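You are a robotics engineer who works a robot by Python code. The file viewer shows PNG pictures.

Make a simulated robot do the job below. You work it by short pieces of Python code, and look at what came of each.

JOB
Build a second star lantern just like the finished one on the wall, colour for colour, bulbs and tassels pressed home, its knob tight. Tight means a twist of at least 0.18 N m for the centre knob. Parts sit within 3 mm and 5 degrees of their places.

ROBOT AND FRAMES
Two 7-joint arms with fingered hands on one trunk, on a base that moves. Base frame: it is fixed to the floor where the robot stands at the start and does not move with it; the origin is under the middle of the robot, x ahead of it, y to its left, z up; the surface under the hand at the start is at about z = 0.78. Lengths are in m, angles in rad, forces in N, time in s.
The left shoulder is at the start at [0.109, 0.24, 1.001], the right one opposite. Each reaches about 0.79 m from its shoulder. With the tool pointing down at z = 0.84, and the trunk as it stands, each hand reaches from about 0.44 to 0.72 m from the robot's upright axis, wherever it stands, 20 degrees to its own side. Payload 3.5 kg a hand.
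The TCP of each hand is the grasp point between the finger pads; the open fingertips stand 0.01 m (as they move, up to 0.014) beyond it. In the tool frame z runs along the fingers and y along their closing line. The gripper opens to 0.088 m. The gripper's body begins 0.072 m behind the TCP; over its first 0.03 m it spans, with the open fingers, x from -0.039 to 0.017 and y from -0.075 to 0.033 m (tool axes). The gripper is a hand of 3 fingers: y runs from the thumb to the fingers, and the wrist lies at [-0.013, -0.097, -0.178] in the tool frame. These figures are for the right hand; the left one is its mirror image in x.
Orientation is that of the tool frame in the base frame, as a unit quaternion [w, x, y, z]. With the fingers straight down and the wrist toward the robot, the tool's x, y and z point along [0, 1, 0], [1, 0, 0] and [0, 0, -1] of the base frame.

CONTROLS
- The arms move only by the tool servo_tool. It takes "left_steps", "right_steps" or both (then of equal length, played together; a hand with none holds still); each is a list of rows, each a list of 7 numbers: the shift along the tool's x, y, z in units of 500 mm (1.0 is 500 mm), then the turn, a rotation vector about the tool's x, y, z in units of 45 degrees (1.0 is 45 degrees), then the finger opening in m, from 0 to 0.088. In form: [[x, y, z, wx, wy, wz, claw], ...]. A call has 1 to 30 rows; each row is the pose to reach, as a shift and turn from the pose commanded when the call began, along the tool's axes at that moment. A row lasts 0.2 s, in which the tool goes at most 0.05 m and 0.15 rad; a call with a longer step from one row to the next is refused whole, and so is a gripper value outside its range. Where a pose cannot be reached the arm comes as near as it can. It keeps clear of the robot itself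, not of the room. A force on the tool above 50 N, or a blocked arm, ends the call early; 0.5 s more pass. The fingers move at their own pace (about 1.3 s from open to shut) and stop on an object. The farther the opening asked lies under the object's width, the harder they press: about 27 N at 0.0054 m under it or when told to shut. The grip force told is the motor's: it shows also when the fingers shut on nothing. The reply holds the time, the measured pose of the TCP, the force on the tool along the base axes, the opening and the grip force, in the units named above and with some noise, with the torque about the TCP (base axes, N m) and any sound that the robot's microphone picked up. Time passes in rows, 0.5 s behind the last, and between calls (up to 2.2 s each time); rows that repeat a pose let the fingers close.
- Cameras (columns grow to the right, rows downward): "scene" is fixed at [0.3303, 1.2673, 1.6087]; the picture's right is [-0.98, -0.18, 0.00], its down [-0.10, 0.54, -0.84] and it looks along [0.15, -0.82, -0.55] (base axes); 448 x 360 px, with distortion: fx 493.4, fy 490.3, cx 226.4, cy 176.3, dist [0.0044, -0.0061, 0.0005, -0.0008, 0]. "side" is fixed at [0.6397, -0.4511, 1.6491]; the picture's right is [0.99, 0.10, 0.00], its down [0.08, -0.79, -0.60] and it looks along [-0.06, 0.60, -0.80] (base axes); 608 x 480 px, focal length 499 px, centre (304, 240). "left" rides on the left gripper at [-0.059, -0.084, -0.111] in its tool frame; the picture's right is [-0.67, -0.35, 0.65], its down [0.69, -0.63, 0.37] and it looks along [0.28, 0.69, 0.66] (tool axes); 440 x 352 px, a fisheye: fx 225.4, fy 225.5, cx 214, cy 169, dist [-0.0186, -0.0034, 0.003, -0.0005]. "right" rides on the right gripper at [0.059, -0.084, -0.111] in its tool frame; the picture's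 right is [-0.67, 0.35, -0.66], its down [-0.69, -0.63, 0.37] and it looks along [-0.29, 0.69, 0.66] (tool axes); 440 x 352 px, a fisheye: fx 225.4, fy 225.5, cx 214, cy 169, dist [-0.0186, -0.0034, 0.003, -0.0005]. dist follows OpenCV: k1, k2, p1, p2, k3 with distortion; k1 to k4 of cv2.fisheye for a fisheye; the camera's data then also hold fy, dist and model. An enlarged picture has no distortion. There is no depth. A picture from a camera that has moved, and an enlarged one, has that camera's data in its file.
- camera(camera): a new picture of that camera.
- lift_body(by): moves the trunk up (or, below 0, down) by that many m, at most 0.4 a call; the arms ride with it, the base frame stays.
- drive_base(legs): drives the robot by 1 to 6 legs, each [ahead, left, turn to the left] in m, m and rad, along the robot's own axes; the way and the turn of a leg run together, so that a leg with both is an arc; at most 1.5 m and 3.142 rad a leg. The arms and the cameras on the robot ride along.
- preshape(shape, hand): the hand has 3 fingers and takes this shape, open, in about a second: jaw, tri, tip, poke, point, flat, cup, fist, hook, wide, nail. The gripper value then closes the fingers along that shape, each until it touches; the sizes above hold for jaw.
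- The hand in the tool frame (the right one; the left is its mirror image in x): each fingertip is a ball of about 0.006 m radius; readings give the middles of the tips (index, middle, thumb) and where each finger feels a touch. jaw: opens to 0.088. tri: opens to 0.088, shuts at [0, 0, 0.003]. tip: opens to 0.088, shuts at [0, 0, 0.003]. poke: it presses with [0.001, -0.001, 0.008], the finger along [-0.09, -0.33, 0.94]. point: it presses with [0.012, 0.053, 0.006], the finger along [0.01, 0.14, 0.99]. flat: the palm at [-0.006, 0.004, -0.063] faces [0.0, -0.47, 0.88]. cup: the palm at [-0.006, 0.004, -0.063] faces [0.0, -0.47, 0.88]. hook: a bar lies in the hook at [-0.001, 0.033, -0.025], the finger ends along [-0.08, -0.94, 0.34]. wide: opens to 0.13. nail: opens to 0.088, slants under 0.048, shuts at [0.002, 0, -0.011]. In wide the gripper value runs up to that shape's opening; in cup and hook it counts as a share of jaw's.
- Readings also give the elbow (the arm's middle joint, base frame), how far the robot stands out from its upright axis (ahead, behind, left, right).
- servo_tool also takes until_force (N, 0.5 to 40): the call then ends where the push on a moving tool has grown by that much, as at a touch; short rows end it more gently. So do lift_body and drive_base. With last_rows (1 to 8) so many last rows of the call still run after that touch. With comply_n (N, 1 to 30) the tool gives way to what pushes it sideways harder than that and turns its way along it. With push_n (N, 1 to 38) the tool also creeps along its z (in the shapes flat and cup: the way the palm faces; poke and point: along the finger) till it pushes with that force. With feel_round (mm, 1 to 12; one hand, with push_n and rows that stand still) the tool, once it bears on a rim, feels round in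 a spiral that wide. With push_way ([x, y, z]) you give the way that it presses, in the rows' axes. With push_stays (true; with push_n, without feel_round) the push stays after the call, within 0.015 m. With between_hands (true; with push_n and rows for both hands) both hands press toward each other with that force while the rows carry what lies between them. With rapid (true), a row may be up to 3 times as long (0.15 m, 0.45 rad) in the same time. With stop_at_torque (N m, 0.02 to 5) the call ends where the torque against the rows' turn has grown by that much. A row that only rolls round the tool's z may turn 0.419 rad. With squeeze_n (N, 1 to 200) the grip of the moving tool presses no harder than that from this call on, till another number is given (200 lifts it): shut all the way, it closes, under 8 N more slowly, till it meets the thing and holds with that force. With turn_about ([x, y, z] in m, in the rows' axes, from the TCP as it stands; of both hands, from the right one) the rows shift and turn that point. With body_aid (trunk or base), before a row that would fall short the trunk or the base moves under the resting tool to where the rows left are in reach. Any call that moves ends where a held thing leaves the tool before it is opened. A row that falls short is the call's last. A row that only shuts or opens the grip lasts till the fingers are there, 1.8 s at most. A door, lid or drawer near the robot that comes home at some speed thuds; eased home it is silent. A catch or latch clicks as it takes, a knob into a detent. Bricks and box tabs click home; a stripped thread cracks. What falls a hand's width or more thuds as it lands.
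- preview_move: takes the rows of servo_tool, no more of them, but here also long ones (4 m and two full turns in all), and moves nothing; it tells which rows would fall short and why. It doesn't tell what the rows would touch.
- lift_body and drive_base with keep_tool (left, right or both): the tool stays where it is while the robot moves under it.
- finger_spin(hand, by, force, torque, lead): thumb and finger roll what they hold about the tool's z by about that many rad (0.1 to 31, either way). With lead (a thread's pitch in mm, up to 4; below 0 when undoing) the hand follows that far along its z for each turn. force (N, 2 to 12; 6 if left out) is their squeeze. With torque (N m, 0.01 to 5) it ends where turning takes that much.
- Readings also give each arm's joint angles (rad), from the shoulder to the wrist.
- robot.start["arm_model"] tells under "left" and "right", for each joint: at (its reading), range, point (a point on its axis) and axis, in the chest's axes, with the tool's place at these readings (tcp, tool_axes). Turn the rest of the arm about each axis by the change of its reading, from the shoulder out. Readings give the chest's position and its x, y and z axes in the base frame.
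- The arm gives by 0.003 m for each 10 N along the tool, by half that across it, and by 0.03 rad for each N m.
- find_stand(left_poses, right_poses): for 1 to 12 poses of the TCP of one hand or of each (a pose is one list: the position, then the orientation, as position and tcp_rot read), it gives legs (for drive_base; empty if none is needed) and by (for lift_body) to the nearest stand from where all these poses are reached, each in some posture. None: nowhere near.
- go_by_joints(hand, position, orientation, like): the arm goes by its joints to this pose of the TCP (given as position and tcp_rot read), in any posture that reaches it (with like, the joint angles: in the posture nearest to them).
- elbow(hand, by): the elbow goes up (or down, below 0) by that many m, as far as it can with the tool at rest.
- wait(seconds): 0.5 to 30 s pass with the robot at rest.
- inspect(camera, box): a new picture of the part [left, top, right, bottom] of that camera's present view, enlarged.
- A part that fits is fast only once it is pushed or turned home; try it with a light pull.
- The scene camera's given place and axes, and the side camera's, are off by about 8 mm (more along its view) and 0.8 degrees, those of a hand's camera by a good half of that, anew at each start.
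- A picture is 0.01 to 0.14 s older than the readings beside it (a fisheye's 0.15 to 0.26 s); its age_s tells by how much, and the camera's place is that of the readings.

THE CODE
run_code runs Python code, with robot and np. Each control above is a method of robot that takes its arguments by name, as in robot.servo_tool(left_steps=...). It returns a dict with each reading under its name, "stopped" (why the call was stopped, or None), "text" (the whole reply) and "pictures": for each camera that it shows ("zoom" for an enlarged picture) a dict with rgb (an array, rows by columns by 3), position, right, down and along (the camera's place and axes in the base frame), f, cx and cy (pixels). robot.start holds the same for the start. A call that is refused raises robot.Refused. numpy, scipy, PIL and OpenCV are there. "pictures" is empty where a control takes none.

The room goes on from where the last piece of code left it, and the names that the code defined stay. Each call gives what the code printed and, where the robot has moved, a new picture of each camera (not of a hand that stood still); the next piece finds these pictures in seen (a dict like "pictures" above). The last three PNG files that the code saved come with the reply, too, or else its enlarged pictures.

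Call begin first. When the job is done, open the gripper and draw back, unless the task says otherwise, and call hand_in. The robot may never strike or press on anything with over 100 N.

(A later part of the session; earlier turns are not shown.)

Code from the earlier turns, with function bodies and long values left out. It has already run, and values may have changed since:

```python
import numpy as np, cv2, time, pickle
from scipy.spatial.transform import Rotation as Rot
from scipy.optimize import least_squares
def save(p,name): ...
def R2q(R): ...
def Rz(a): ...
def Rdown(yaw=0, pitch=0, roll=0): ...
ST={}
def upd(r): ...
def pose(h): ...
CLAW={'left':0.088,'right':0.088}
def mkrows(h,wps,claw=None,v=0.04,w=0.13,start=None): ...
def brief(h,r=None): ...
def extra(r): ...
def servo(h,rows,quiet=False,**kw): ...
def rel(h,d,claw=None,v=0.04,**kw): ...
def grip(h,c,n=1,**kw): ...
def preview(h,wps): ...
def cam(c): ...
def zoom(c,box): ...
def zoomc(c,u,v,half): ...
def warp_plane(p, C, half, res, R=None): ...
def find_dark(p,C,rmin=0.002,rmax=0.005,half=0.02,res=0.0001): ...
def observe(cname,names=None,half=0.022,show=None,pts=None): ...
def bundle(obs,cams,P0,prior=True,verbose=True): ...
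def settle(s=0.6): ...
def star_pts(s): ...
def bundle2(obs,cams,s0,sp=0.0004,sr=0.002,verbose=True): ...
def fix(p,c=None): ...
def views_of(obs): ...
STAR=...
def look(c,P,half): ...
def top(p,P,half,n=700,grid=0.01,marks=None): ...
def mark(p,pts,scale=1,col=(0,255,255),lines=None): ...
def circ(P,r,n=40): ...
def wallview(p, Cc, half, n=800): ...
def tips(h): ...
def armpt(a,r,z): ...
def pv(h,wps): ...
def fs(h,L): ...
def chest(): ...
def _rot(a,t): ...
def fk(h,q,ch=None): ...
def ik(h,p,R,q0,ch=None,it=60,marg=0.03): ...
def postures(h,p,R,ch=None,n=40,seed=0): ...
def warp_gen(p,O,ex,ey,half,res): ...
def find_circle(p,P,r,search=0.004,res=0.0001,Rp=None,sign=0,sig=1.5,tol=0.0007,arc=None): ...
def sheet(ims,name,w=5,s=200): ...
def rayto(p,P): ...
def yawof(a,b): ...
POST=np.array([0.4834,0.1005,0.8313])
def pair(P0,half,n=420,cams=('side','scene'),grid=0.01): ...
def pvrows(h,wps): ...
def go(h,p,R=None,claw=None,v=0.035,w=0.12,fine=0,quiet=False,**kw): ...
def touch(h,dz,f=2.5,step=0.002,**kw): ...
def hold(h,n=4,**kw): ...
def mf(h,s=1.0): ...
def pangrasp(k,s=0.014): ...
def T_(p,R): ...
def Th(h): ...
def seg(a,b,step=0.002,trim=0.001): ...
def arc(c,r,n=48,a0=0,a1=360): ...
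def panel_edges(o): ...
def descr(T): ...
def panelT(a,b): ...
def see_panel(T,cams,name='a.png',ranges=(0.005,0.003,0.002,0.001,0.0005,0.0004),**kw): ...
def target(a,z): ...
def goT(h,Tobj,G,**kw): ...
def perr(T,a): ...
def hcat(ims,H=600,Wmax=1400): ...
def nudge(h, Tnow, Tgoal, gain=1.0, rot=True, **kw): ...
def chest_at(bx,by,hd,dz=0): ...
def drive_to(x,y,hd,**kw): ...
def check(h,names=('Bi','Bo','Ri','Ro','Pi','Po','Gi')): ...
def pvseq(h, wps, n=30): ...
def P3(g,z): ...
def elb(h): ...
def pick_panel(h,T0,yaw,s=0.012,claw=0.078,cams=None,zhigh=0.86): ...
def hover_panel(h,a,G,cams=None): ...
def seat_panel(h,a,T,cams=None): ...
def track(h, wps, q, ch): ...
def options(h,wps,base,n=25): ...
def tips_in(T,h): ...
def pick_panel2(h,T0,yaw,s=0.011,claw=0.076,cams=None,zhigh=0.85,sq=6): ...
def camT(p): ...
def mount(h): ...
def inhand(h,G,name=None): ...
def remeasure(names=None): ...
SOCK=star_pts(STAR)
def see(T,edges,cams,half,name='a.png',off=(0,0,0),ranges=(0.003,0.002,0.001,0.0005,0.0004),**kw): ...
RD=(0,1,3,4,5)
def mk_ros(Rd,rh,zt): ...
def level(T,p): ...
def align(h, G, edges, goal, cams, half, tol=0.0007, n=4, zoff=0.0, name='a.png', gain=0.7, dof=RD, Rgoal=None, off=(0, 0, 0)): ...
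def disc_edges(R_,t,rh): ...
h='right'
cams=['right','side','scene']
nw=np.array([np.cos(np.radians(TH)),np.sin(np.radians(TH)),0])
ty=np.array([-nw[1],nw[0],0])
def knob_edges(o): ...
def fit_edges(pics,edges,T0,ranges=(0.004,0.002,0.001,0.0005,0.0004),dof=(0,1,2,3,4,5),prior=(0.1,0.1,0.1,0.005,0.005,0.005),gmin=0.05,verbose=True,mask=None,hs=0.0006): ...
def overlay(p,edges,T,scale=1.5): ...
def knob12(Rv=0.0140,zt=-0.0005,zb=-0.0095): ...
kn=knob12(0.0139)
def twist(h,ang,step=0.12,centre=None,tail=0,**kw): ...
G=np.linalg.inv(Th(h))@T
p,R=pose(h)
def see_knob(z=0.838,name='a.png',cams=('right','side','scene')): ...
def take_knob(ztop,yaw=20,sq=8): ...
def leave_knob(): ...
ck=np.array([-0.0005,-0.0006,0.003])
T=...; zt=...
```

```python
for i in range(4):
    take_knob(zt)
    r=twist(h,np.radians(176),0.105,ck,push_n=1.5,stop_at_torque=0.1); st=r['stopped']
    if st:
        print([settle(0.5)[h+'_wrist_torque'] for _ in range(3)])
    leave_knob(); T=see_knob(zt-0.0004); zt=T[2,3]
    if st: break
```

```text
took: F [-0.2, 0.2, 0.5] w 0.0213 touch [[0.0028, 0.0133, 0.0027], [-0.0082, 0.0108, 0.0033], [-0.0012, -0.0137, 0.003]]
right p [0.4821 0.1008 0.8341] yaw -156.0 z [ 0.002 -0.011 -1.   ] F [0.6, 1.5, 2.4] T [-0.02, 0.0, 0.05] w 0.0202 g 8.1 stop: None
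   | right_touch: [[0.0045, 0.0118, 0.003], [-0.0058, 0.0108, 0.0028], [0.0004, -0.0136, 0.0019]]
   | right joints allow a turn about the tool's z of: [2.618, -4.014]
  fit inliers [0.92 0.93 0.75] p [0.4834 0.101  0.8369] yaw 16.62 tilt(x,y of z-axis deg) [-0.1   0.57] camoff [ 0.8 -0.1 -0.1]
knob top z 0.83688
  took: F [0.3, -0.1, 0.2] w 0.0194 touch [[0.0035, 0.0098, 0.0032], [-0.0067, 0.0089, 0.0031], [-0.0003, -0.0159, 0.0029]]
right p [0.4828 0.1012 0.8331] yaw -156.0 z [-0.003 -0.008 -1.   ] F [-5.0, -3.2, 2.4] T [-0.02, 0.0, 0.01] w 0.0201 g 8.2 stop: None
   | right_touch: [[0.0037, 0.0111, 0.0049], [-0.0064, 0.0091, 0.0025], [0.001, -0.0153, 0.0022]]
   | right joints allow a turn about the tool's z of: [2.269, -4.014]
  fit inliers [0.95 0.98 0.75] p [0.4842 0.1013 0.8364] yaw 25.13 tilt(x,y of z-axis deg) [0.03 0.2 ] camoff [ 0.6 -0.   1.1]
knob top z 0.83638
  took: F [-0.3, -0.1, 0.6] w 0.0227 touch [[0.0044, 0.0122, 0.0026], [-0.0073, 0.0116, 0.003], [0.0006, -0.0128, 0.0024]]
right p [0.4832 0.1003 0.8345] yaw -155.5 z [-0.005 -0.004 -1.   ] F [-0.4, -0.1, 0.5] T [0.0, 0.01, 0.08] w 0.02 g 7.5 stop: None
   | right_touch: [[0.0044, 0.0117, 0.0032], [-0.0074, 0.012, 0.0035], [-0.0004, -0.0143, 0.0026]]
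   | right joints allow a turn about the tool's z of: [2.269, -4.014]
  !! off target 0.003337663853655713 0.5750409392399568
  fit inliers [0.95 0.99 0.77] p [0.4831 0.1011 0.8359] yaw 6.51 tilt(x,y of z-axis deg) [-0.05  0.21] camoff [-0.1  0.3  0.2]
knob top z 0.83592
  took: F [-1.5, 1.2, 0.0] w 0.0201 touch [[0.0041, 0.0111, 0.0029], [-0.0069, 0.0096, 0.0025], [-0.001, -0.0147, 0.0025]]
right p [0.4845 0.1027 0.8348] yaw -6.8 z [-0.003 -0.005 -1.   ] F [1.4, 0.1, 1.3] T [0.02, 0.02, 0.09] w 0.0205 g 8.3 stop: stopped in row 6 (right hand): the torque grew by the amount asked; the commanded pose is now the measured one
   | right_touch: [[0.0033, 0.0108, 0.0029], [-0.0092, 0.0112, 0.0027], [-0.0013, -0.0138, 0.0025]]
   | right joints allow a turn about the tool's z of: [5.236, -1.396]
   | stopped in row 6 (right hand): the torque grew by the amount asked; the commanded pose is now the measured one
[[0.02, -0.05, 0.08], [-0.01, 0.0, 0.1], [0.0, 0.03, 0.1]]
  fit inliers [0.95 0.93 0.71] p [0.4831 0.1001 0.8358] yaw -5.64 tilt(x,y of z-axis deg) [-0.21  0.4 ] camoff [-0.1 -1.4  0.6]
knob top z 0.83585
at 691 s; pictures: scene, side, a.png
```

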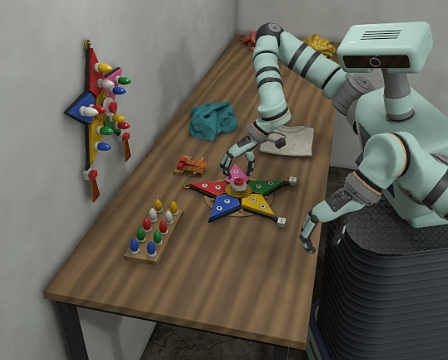

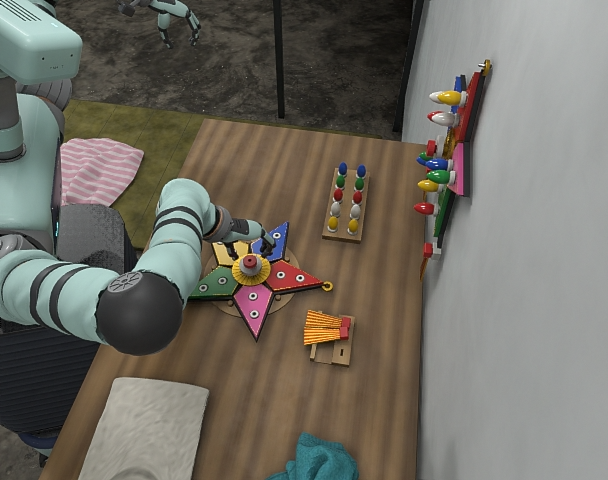

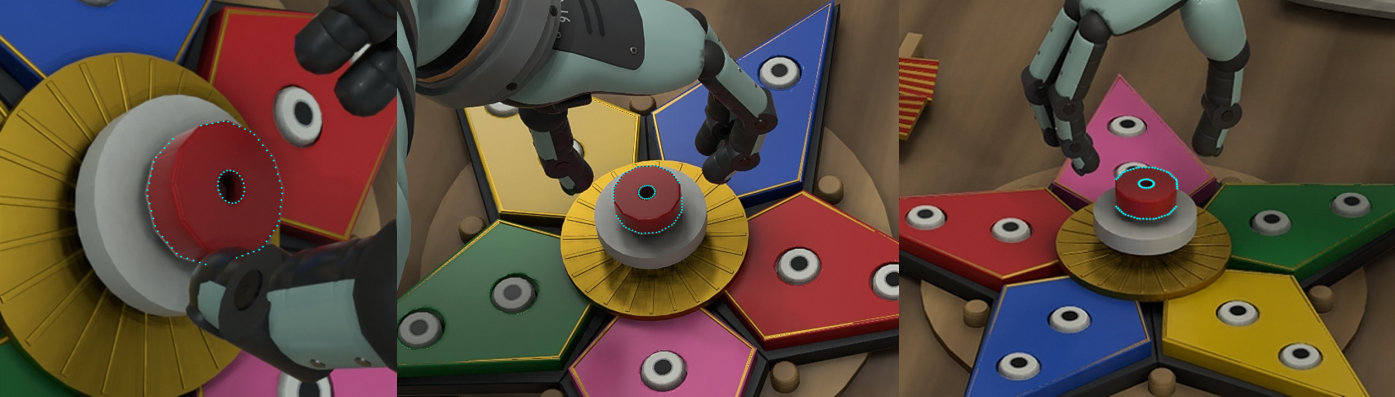

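```python
def mt(h,n=8):
    v=[]; f=[]
    for _ in range(n):
        r=hold(h,1,quiet=True); v.append(r[h+'_wrist_torque']); f.append(r[h+'_force'])
    return np.mean(v,0),np.mean(f,0)
t0,f0=mt(h,16); print('baseline',t0,f0)
take_knob(zt,sq=26); hold(h,4)
t,f=mt(h); print('gripped',t,f,ST[h+'_grasp_force'])
tot=0
for i in range(14):
    a=0.07 if t[2]-t0[2]<0.15 else 0.04
    r=twist(h,a,0.02,ck,tail=2,stop_at_torque=0.15,quiet=True); tot+=a
    t,f=mt(h); p,R=pose(h)
    print('%.0f deg'%np.degrees(tot),'yaw %.1f'%np.degrees(np.arctan2(R[1,1],R[0,1])),'T',t,'F',f.round(1),'w',ST[h+'_width'],ST[h+'_grasp_force'],[l for l in r['text'].split('\n') if 'sound' in l.lower()])
    if t[2]-t0[2]>0.245: break
```

```text
baseline [ 0.0087  0.0087 -0.0044] [-0.2375 -0.125  -0.1937]
  took: F [0.3, -1.0, -0.4] w 0.0163 touch [[0.0051, 0.0096, 0.0019], [-0.0071, 0.0095, 0.0035], [-0.0002, -0.0163, 0.0013]]
right p [0.4856 0.1014 0.8363] yaw 20.0 z [-0.003  0.007 -1.   ] F [0.7, -1.1, 0.3] T [-0.04, -0.02, 0.01] w 0.0163 g 18.8 stop: None
   | left_mean force: [0.0, -0.2, -0.31]
   | right_mean force: [0.73, -1.13, -0.04]
   | right_touch: [[0.0058, 0.0101, 0.0026], [-0.0072, 0.0089, 0.0044], [-0.0006, -0.016, 0.0025]]
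   | right joints allow a turn about the tool's z of: [5.585, -0.873]
gripped [-0.0187 -0.0213  0.0562] [ 0.2    -0.5375  0.0375] 26.1
4 deg yaw 16.2 T [-0.0038 -0.0212  0.0387] F [0.4 1.  0.9] w 0.0154 25.0 []
8 deg yaw 12.5 T [-0.01  -0.035  0.125] F [ 1.1 -5.9  0.6] w 0.0143 26.3 []
12 deg yaw 8.0 T [-0.0112 -0.0187  0.0688] F [-0.1 -5.1  0.3] w 0.0141 26.1 []
16 deg yaw 4.0 T [-0.0375 -0.07    0.0212] F [ 1.1 -5.   1.8] w 0.0142 26.3 []
20 deg yaw 0.0 T [ 0.0025 -0.0488  0.0025] F [ 0.9 -2.2  0.2] w 0.0135 26.0 []
24 deg yaw -3.6 T [-0.0325 -0.045   0.0612] F [-2.1 -4.4  1.1] w 0.0138 25.9 []
28 deg yaw -8.2 T [-0.0175 -0.0212  0.085 ] F [-3.9 -7.3  0.1] w 0.0142 26.1 []
32 deg yaw -11.6 T [-0.0212 -0.0275  0.105 ] F [-4.5 -6.2 -0.2] w 0.0142 26.2 []
36 deg yaw -15.9 T [-0.0288 -0.0488  0.14  ] F [-2.  -6.5  0.1] w 0.0141 25.8 []
40 deg yaw -19.8 T [-0.0312 -0.0462  0.1787] F [-2.5 -7.9  0.9] w 0.0143 25.6 []
42 deg yaw -22.0 T [-0.02   -0.0537  0.1762] F [-2.2 -7.   0.1] w 0.0143 25.8 []
45 deg yaw -24.3 T [-0.0138 -0.0163  0.1862] F [-4.9 -7.1 -0.1] w 0.0144 25.8 []
47 deg yaw -26.5 T [-0.0475 -0.0375  0.0613] F [-4.2 -5.9  0.4] w 0.0125 26.0 []
51 deg yaw -31.3 T [-0.01   -0.0263 -0.01  ] F [ 3.7  2.5 -0.2] w 0.0146 25.9 []
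at 765 s; pictures: scene, right, side
```

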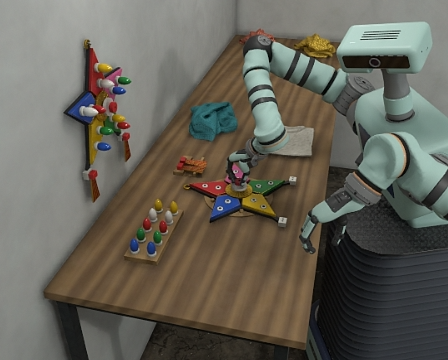

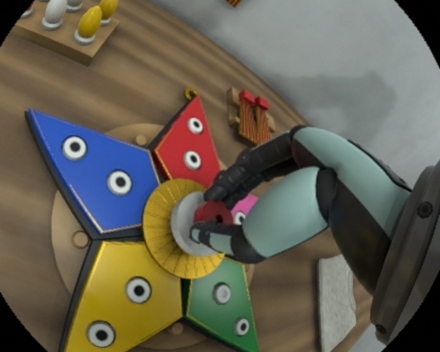

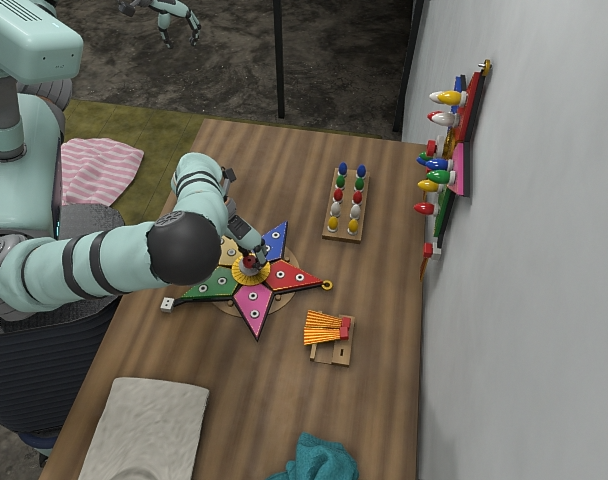

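```python
print([k for k in ST.keys() if not k.startswith(('left','right'))]); print(ST['right_fingertips'],ST['right_touch'])
LOG=[]
_known=('time_s','left_','right_','trunk travel','robot x','stands out','chest ','left joints','right joints')
def upd(r):
    for k,v in r.items():
        if k not in('pictures',): ST[k]=v
    for l in r['text'].split('\n'):
        if l.strip() and not l.startswith(_known):
            LOG.append((r.get('time_s'),l))
            if not l.startswith('stopped in row'): print('   >>',l)
    return r
zz=[look(k,P3(POST,0.83),0.03)['rgb'] for k in cams]; save(hcat(zz),'b.png')
leave_knob(); T=see_knob(0.8358)
```

```text
['stopped', 'text', 'time_s', 'trunk travel left (down, up)', 'robot x, y, heading', 'stands out', 'chest position', 'chest axes', 'stopped in row 10 (left hand)', 'stopped in row 11 (left hand)', 'stopped in row 10 (right hand)', 'stopped in row 6 (right hand)', 'stopped in row 8 (left hand)', 'stopped in row 26 (left hand)', 'stopped in row 11 (right hand)', 'stopped in row 18 (right hand)', 'stopped in row 13 (right hand)']
[[0.007, 0.0097, 0.0029], [-0.006, 0.0138, 0.0036], [0.003, -0.0169, 0.002]] [[0.0051, 0.0069, 0.0028], [-0.0055, 0.0104, 0.003], [0.0019, -0.0144, 0.0024]]
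  fit inliers [0.95 0.96 0.76] p [0.4822 0.1004 0.8357] yaw 6.47 tilt(x,y of z-axis deg) [0.08 0.41] camoff [ 0.1 -0.1  0.2]
knob top z 0.83568
at 770 s; pictures: scene, right, side, b.png, a.png
```

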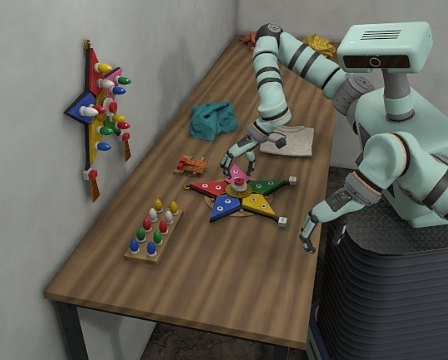

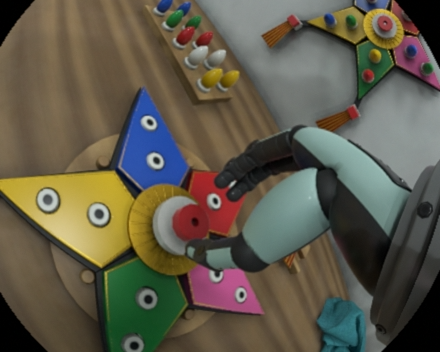

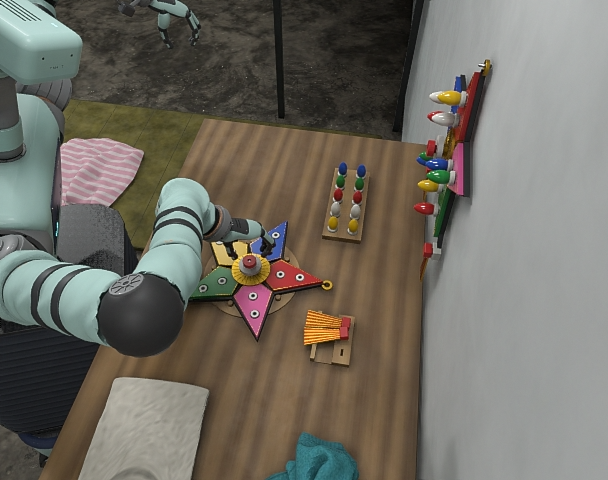

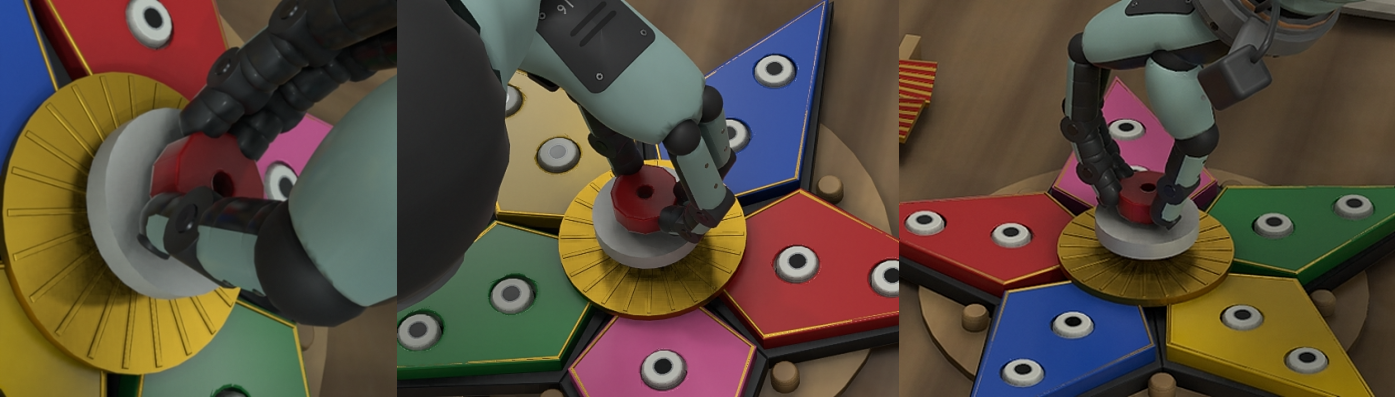

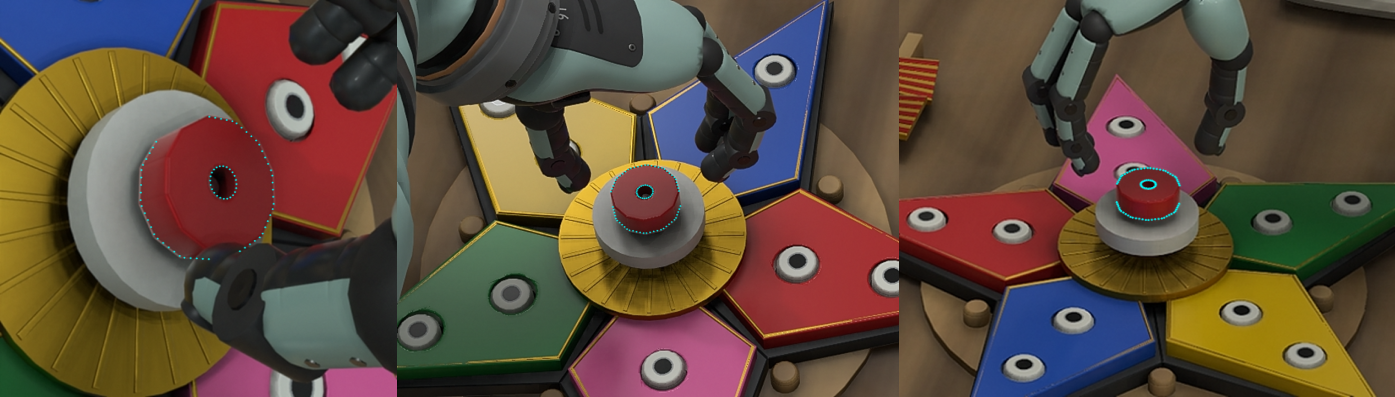

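```python
take_knob(0.8357,sq=26); hold(h,6,quiet=True)
t,f=mt(h); print('gripped',t,f,ST[h+'_grasp_force'])
def knob_in_hand():
    p,R=pose(h); z=zoomc(h,213,212,37); return z['rgb']
ims=[knob_in_hand()]
thr=0.26-max(t[2],-0.05)
r=twist(h,np.radians(20),0.015,ck,stop_at_torque=float(thr)); t,f=mt(h); print('T',t,'F',f.round(1)); ims.append(knob_in_hand())
save(hcat(ims),'a.png')
```

```text
took: F [-0.5, 0.7, 0.5] w 0.0186 touch [[0.0034, 0.0112, 0.0031], [-0.0087, 0.0098, 0.0031], [0.0001, -0.0151, 0.0023]]
gripped [ 0.0037 -0.0025 -0.0562] [-0.625   1.4875  0.825 ] 26.4
right p [0.4839 0.1052 0.8356] yaw 0.6 z [-0.003  0.006 -1.   ] F [1.4, 6.3, -0.1] T [0.02, -0.04, 0.25] w 0.0152 g 25.6 stop: None
   | right_touch: [[0.0025, 0.0087, 0.0037], [-0.0085, 0.0109, 0.0047], [-0.0011, -0.0141, 0.0019]]
   | right joints allow a turn about the tool's z of: [5.236, -1.222]
T [ 0.0175 -0.04    0.2588] F [1.9 5.6 0.2]
at 790 s; pictures: scene, right, side, a.png
```

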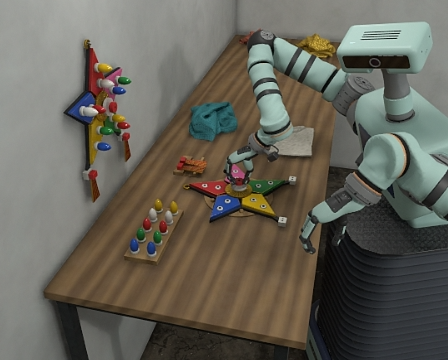

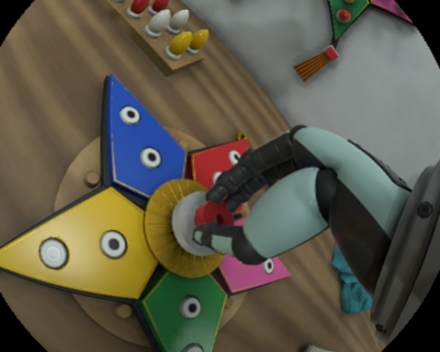

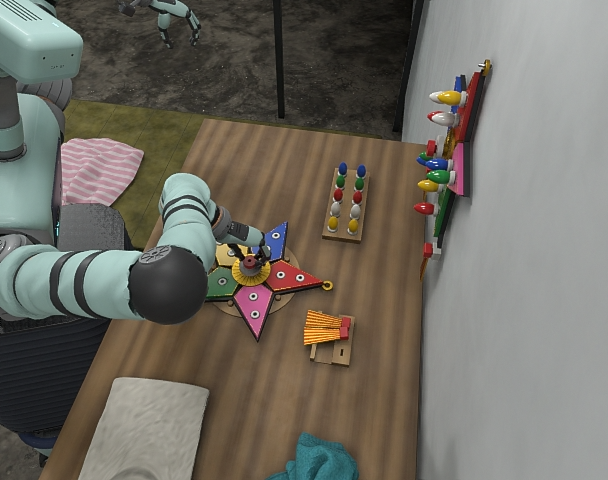

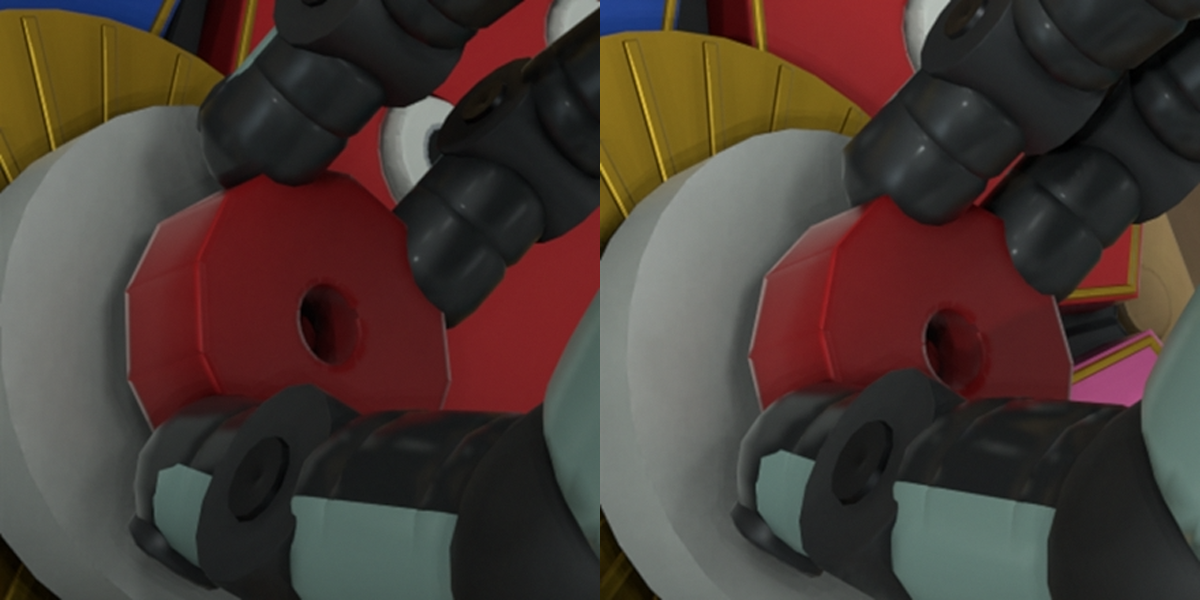

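```python
leave_knob(); T=see_knob(0.8357)
go(h,[0.52,0.0,0.93],Rdown(10),quiet=True); go(h,[0.55,-0.25,0.95],Rdown(0),quiet=True); settle()
def refit_star():
    global SOCK,POST
    M=remeasure(); ks=list(M)
    s=least_squares(lambda x: np.concatenate([(star_pts([x[0],x[1],STAR[2],x[2],STAR[4],STAR[5]])[k]-M[k])[:2] for k in ks])*1000,[STAR[0],STAR[1],STAR[3]],loss='soft_l1',f_scale=0.2)
    STAR[0],STAR[1],STAR[3]=s.x; SOCK=star_pts(STAR); POST[:2]=STAR[:2]; print('star',STAR,'rms',np.sqrt((s.fun**2).mean()))
refit_star()
print(LOG[-5:])
```

```text
fit inliers [0.9  0.99 0.7 ] p [0.4829 0.0993 0.8357] yaw 3.60 tilt(x,y of z-axis deg) [0.04 0.4 ] camoff [-0.5 -0.1 -0.6]
knob top z 0.83568
  !! off target 0.0038288379438153183 0.19850818081257465
Ri [array([-0.46, -1.66]), array([-0.4 , -1.65])]
Ro [array([-0.46, -1.69]), array([-0.44, -1.73])]
Bi [array([-0.35, -1.64]), array([-0.36, -1.57])]
Bo [array([-0.3 , -1.64]), array([-0.24, -1.4 ])]
Yi [array([-0.38, -1.5 ]), array([-0.39, -1.6 ])]
Yo [array([-0.3 , -1.29])]
Gi [array([-0.49, -1.49]), array([-0.51, -1.61])]
Go [array([-0.48, -1.47]), array([-0.52, -1.5 ])]
Pi [array([-0.52, -1.58])]
Po [array([-0.58, -1.62]), array([-0.54, -1.65])]
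star [ 0.4829  0.0993  0.8018 -4.6408  0.062   0.1019] rms 0.048732121658562076
[]
at 799 s; pictures: scene, right, side, a.png
```

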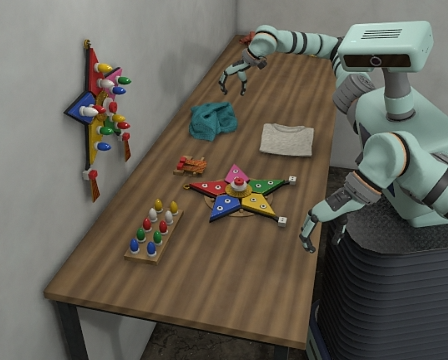

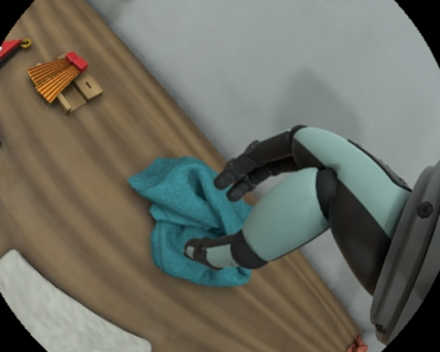

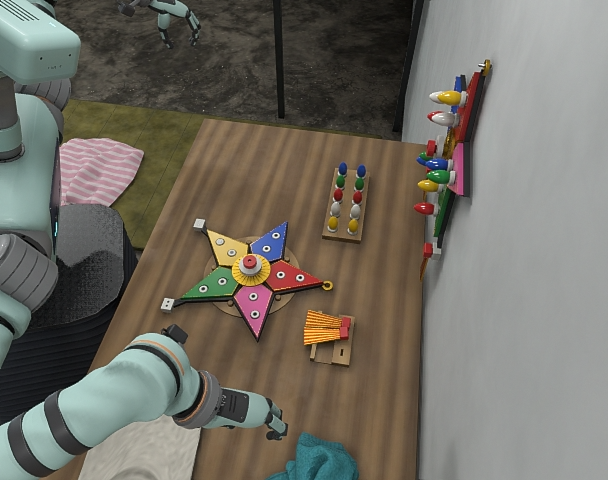

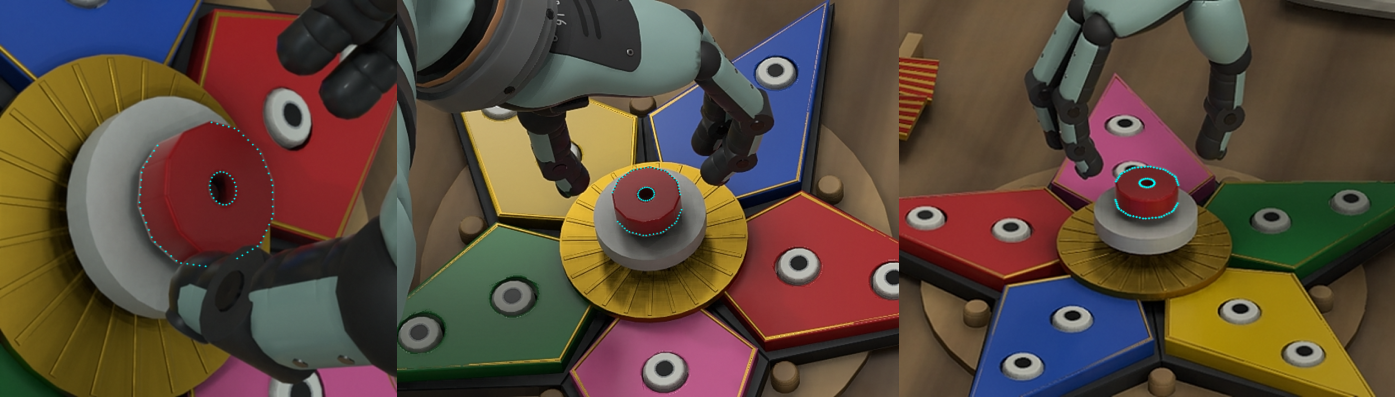

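```python
go('right',[0.50,-0.15,1.0],Rdown(20),quiet=True)
drive_to(-0.014,0.09,-10); brief('left'); brief('right'); h='left'; elb(h)
ex=nw; ey=ty
B0_=np.array([0.6887,0.2671,0.8335])
RACK={}
for j,cn in enumerate(('yellow','white','red','green','blue')):
    for i,s in enumerate(('far','near')):
        RACK[cn,s]=B0_+ey*0.042*(j-1)-ex*0.0434*i
print(RACK)
go(h,[0.55,0.30,0.92],Rdown(-5),claw=0.03,quiet=True)
go(h,[0.64,0.20,0.885],Rdown(-5),quiet=True); settle(); elb(h)
b=RACK['yellow','near']
pics=[look(k,b-[0,0,0.02],0.024) for k in ('left','side','scene')]
save(hcat([mark(p,list(RACK.values())) for p in pics]),'a.png')
```

```text
!! off target 0.003624913792078386 0.2609886347198075
base [-0.0155, 0.0942, -0.185] None
left p [0.4609 0.3696 1.0193] yaw -3.8 z [-0.003  0.003 -1.   ] F [-0.3, 0.4, -0.7] T [0.02, 0.0, 0.0] w 0.0349 g 0.1 stop: None
right p [ 0.3264 -0.3545  0.999 ] yaw -8.8 z [-0.002 -0.001 -1.   ] F [-0.1, 0.5, -0.2] T [0.03, -0.01, -0.01] w 0.0423 g 0.2 stop: None
  elbow [0.1861, 0.5897, 1.0869] q [2.543, 2.136, -1.635, 2.327, 2.18, -1.794, 1.381]
{('yellow', 'far'): array([0.6854, 0.2252, 0.8335]), ('yellow', 'near'): array([0.6421, 0.2287, 0.8335]), ('white', 'far'): array([0.6887, 0.2671, 0.8335]), ('white', 'near'): array([0.6454, 0.2705, 0.8335]), ('red', 'far'): array([0.692 , 0.309 , 0.8335]), ('red', 'near'): array([0.6488, 0.3124, 0.8335]), ('green', 'far'): array([0.6954, 0.3508, 0.8335]), ('green', 'near'): array([0.6521, 0.3543, 0.8335]), ('blue', 'far'): array([0.6987, 0.3927, 0.8335]), ('blue', 'near'): array([0.6554, 0.3961, 0.8335])}
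  !! off target 0.0032186953878862324 0.3705020662630737
  elbow [0.3846, 0.448, 1.1437] q [2.215, 1.281, -1.892, 1.848, 1.576, -1.138, 1.587]
at 806 s; pictures: scene, right, left, side, a.png
```

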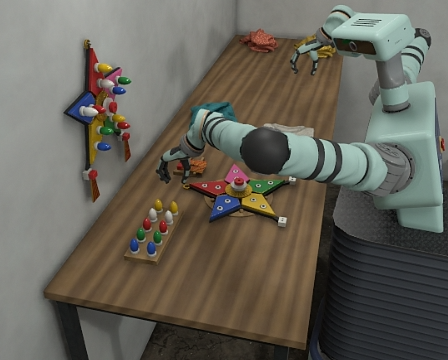

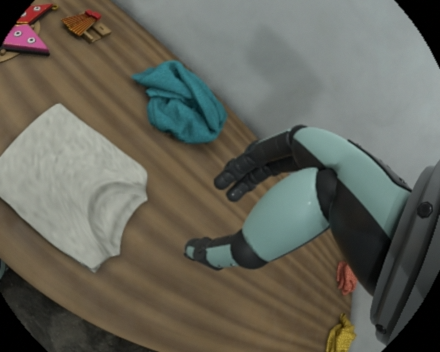

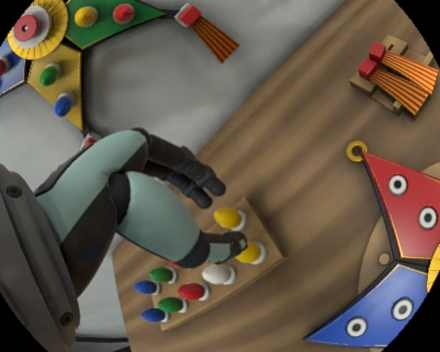

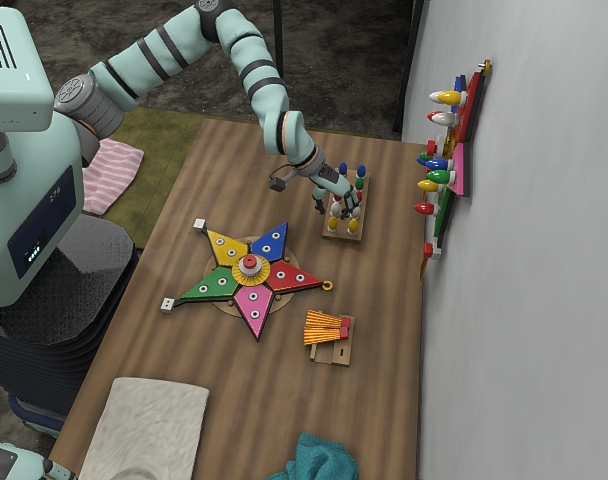

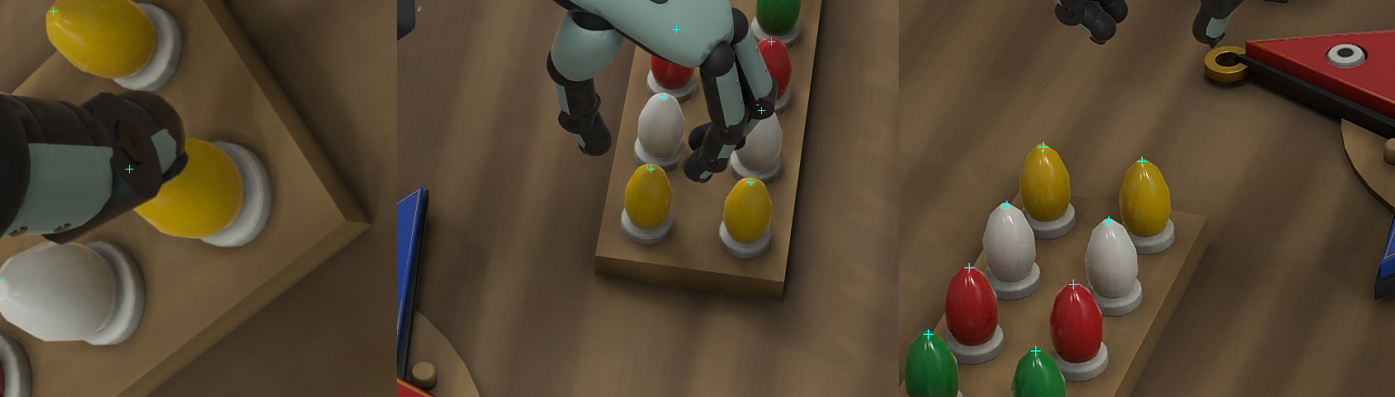

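```python
# wall model: ring centre from the nail; plane through a bulb's axis, square to the side camera
Cm=Q_nail=np.array([0.8453,0.1823,1.2406]); 
zc=Cm[2]-0.157-0.002
Pb=np.array([Cm[0],Cm[1],zc+0.102])-nw*0.035
z=look('side',Pb,0.02); v=Pb-z['position']; v-=nw*(v@nw); v/=np.linalg.norm(v); up=np.cross(v,nw)
im,bk2=warp_gen(z,Pb,-nw,up,0.04,0.0001); im=im.copy()
for k in range(0,800,50): cv2.line(im,(0,k),(12,k),(255,255,0),1); cv2.line(im,(k,0),(k,12),(255,255,0),1)
save(im,'a.png'); print(np.degrees(np.arcsin((Pb-z['position'])@nw/np.linalg.norm(Pb-z['position']))))
```

```text
8.42764462314486
at 806 s; pictures: a.png
```

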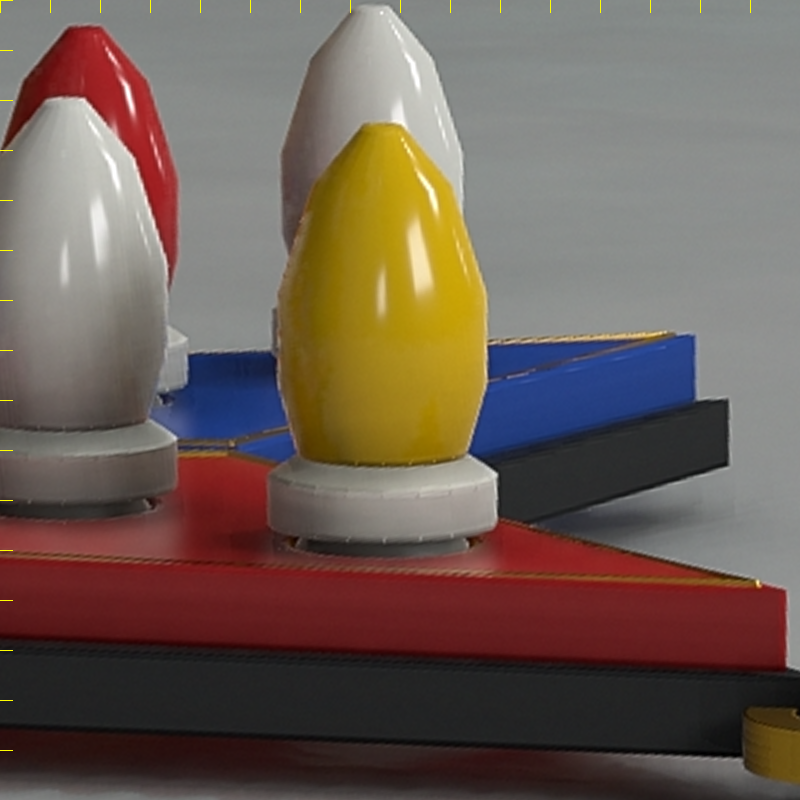

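```python
lib13=r'''
from scipy.spatial import ConvexHull
def rev_pts(prof,n=48):
    a=np.linspace(0,2*np.pi,n,endpoint=False)
    return np.vstack([np.c_[r*np.cos(a),r*np.sin(a),z+0*a] for r,z in prof])
def view2(P,o):
    w=-o/np.linalg.norm(o); u=np.cross(w,[0,0,1.]); u/=np.linalg.norm(u); v=np.cross(w,u); D=P-o
    return np.c_[D@u,D@v]/(D@w)[:,None]
def sil(P,o,step=0.0012):
    q=view2(P,o); hu=ConvexHull(q); V=P[hu.vertices]; E=[]
    for a,b in zip(V,np.roll(V,-1,0)):
        L=np.linalg.norm(b-a); n=max(1,int(round(L/step))); s=(np.arange(n)+0.5)/n
        E.append(np.c_[a+s[:,None]*(b-a),np.tile((b-a)/L,(n,1))])
    return np.vstack(E),hu
def outside(E,hu,o,m=0.0005):
    q=view2(E[:,:3],o); return (q@hu.equations[:,:2].T+hu.equations[:,2]).max(1)>m/np.linalg.norm(o)
GL=rev_pts([(0.0084,0.007),(0.0103,0.0145),(0.0103,0.0235),(0.0069,0.034),(0.002,0.040)])
CO=rev_pts([(0.0114,0.0),(0.0114,0.0046)])
def bulb_edges(o):
    g,hg=sil(GL,o); c,hc=sil(CO,o)
    return np.vstack([g,c[outside(c,hg,o)]])
'''
exec(lib13); open('lib13.py','w').write(lib13)
def see_bulb(T,cams,name='a.png',**kw):
    return see(T,bulb_edges,cams,0.026,name,off=(0,0,0.016),**{'dof':RD,**kw})[0]
cams=['left','side','scene']
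b=RACK['yellow','far']; Tb=see_bulb(T_(b-[0,0,0.04],np.eye(3)),cams,'a.png')
Rb=Rdown(-5)
def bulb_grasp(Tb,R): return Tb[:3,3]+Tb[:3,2]*0.019-R@np.array([0.0008,-0.001,0.003])
g=bulb_grasp(Tb,Rb)
go(h,P3(g,0.865),Rb,claw=0.029,quiet=True)
go(h,P3(g,0.846),Rb,v=0.01,fine=1); settle(); print(tips_in(Tb,h).round(1))
save(hcat([mark(look(k,b,0.05),list(tips(h))) for k in cams]),'b.png')
```

```text
fit inliers [0.88 0.85 0.63] p [0.6859 0.2259 0.7939] yaw -0.00 tilt(x,y of z-axis deg) [-0.41 -0.22] camoff [-0.8  0.3 -0.4]
  !! off target 0.004086703432170051 0.5429377108774529
left p [0.6884 0.2249 0.8464] yaw -4.7 z [ 0.003 -0.003 -1.   ] F [-1.0, -1.3, -0.3] T [-0.01, 0.02, -0.04] w 0.0291 g 0.1 stop: None
   | left joints allow a turn about the tool's z of: [1.92, -1.745]
[[ 23.2  -7.4  48.2]
 [ 24.7   6.6  50. ]
 [-18.    1.   51.4]]
at 809 s; pictures: scene, left, side, a.png, b.png
```

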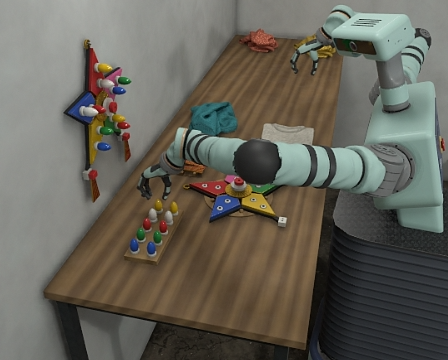

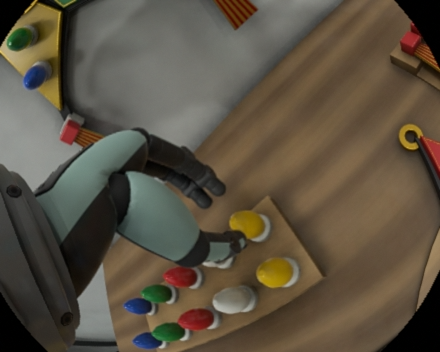

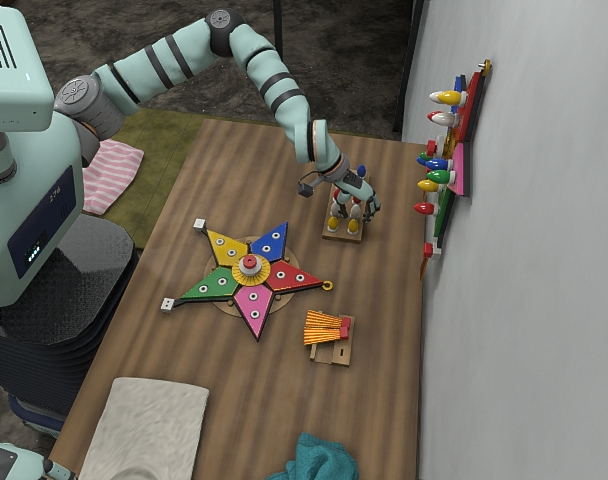

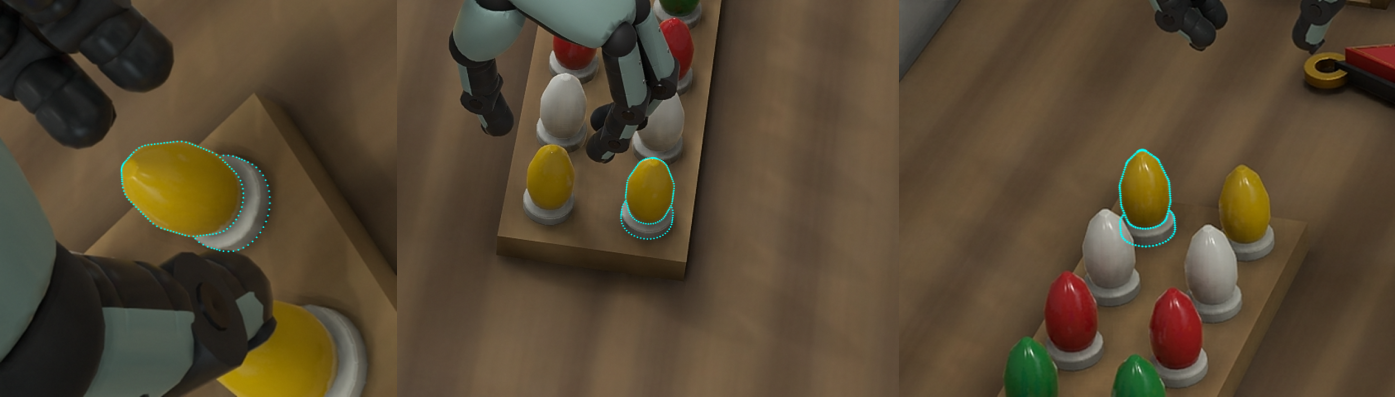

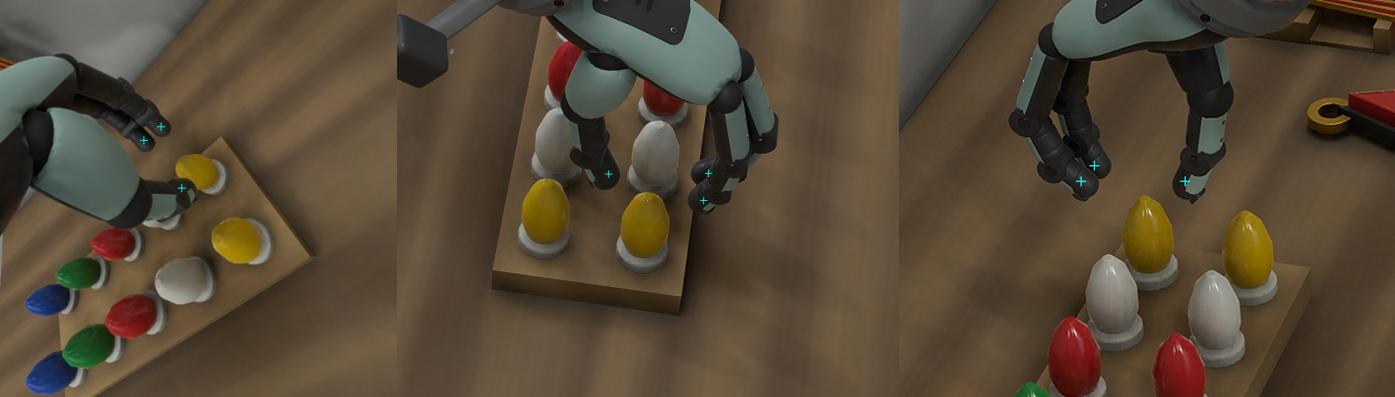

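```python
lib14=r'''
CMD={}
def cmd(h):
    p,R=pose(h)
    if h in CMD and np.linalg.norm(CMD[h][0]-p)<0.005 and Rot.from_matrix(CMD[h][1].T@R).magnitude()<0.025: return CMD[h][:2]
    CMD[h]=(p,R,1); return p,R
def servo(h,rows,quiet=False,**kw):
    p0,Ra=cmd(h); n=CMD[h][2]
    r=upd(robot.servo_tool(**{h+'_steps':rows},**kw)); CLAW[h]=rows[-1][6]
    p,R=pose(h); l=np.array(rows[-1])
    if r['stopped'] or 'out of reach' in r['text'] or any(k in kw for k in('push_n','turn_about','comply_n')): CMD[h]=(p,R,1)
    elif np.abs(l[:6]).max()>0:
        pc=p0+Ra@l[:3]*0.5; Rc=Ra@Rot.from_rotvec(l[3:6]*np.pi/4).as_matrix(); k=max(1/(n+1),0.25)
        CMD[h]=(pc+k*(p-pc),Rc@Rot.from_rotvec(k*Rot.from_matrix(Rc.T@R).as_rotvec()).as_matrix(),n+1)
    if not quiet or r['stopped']:
        brief(h)
        if ST.get(h+'_touch') is not None and h+'_touch' in r and not quiet: print('   touch',r[h+'_touch'])
    return r
def move(h,p,R=None,claw=None,v=0.04,w=0.13,fine=0,quiet=False,**kw):
    p=np.array(p,float)
    if R is None: R=cmd(h)[1]
    for it in range(6):
        rows=mkrows(h,[(p,R)],claw,v,w,start=cmd(h))
        if len(rows)<=30:
            r=servo(h,rows,quiet=True,**kw); break
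        r=servo(h,rows[:20],quiet=True,**kw)
        if r['stopped']: return r
    pp,RR=pose(h)
    if not quiet: brief(h)
    e=np.linalg.norm(pp-p); a=np.degrees(Rot.from_matrix(RR.T@R).magnitude())
    if (e>0.004 or a>1.5) and not kw: print('  !! off target',e,a)
    return r
'''
exec(lib14); open('lib14.py','w').write(lib14)
go(h,P3(g,0.838),Rb,v=0.005); go(h,P3(g,0.83),Rb,v=0.004,until_force=2); go(h,g,Rb,v=0.003,until_force=2); print(tips_in(Tb,h).round(1))
grip(h,0.0,squeeze_n=10); hold(h,3); print(tips_in(Tb,h).round(1))
T=see_bulb(Tb,cams,'a.png'); G=np.linalg.inv(Th(h))@T
rel(h,[0,0,0.02],v=0.003,until_force=8); settle()
T=see_bulb(Th(h)@G,cams,'b.png'); G=np.linalg.inv(Th(h))@T
```

```text
left p [0.6847 0.2264 0.8391] yaw -5.3 z [ 0.001 -0.001 -1.   ] F [0.4, -0.6, 1.0] T [0.05, -0.02, 0.02] w 0.0291 g 0.1 stop: None
left p [0.6861 0.2248 0.8287] yaw -5.3 z [ 0.001 -0.001 -1.   ] F [0.5, -0.2, -0.4] T [-0.03, -0.01, 0.02] w 0.0291 g 0.1 stop: None
left p [0.6857 0.2244 0.8163] yaw -5.3 z [ 0.001 -0.001 -1.   ] F [0.3, -0.5, -0.5] T [-0.01, 0.01, 0.0] w 0.0291 g 0.0 stop: None
[[ 20.1  -8.5  18. ]
 [ 21.7   5.6  19.8]
 [-21.    0.4  21.2]]
left p [0.6857 0.2244 0.8166] yaw -5.3 z [ 0.001 -0.001 -1.   ] F [0.0, -0.1, 0.4] T [0.01, -0.02, 0.0] w 0.0149 g 9.7 stop: None
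   touch [[-0.0032, 0.0078, 0.0041], [0.0072, 0.0082, 0.0034], [0.0008, -0.011, 0.002]]
left p [0.6856 0.2244 0.8166] yaw -5.3 z [ 0.001 -0.001 -1.   ] F [-0.6, -0.1, 0.7] T [0.01, 0.03, -0.01] w 0.0141 g 10.2 stop: None
   touch [[-0.0032, 0.0084, 0.0028], [0.0077, 0.0081, 0.0034], [0.0012, -0.011, 0.0019]]
[[  9.9  -7.7  19.5]
 [ 12.9   7.5  19.8]
 [-16.3  -0.1  21. ]]
  fit inliers [0.82 0.73 0.52] p [0.6859 0.2266 0.7943] yaw -0.00 tilt(x,y of z-axis deg) [ 0.17 -0.37] camoff [ 0.9  0.4 -0.1]
left p [0.6867 0.2241 0.8364] yaw -5.3 z [ 0.001 -0.001 -1.   ] F [1.0, -1.0, -0.1] T [-0.02, 0.01, -0.03] w 0.0141 g 10.0 stop: None
   touch [[-0.0046, 0.0084, 0.0036], [0.0081, 0.0082, 0.003], [0.0011, -0.0111, 0.0022]]
  fit inliers [0.85 0.74 0.59] p [0.6861 0.2268 0.8139] yaw -0.00 tilt(x,y of z-axis deg) [0.39 0.09] camoff [ 0.7 -0.5  0.7]
at 816 s; pictures: scene, left, side, a.png, b.png
```

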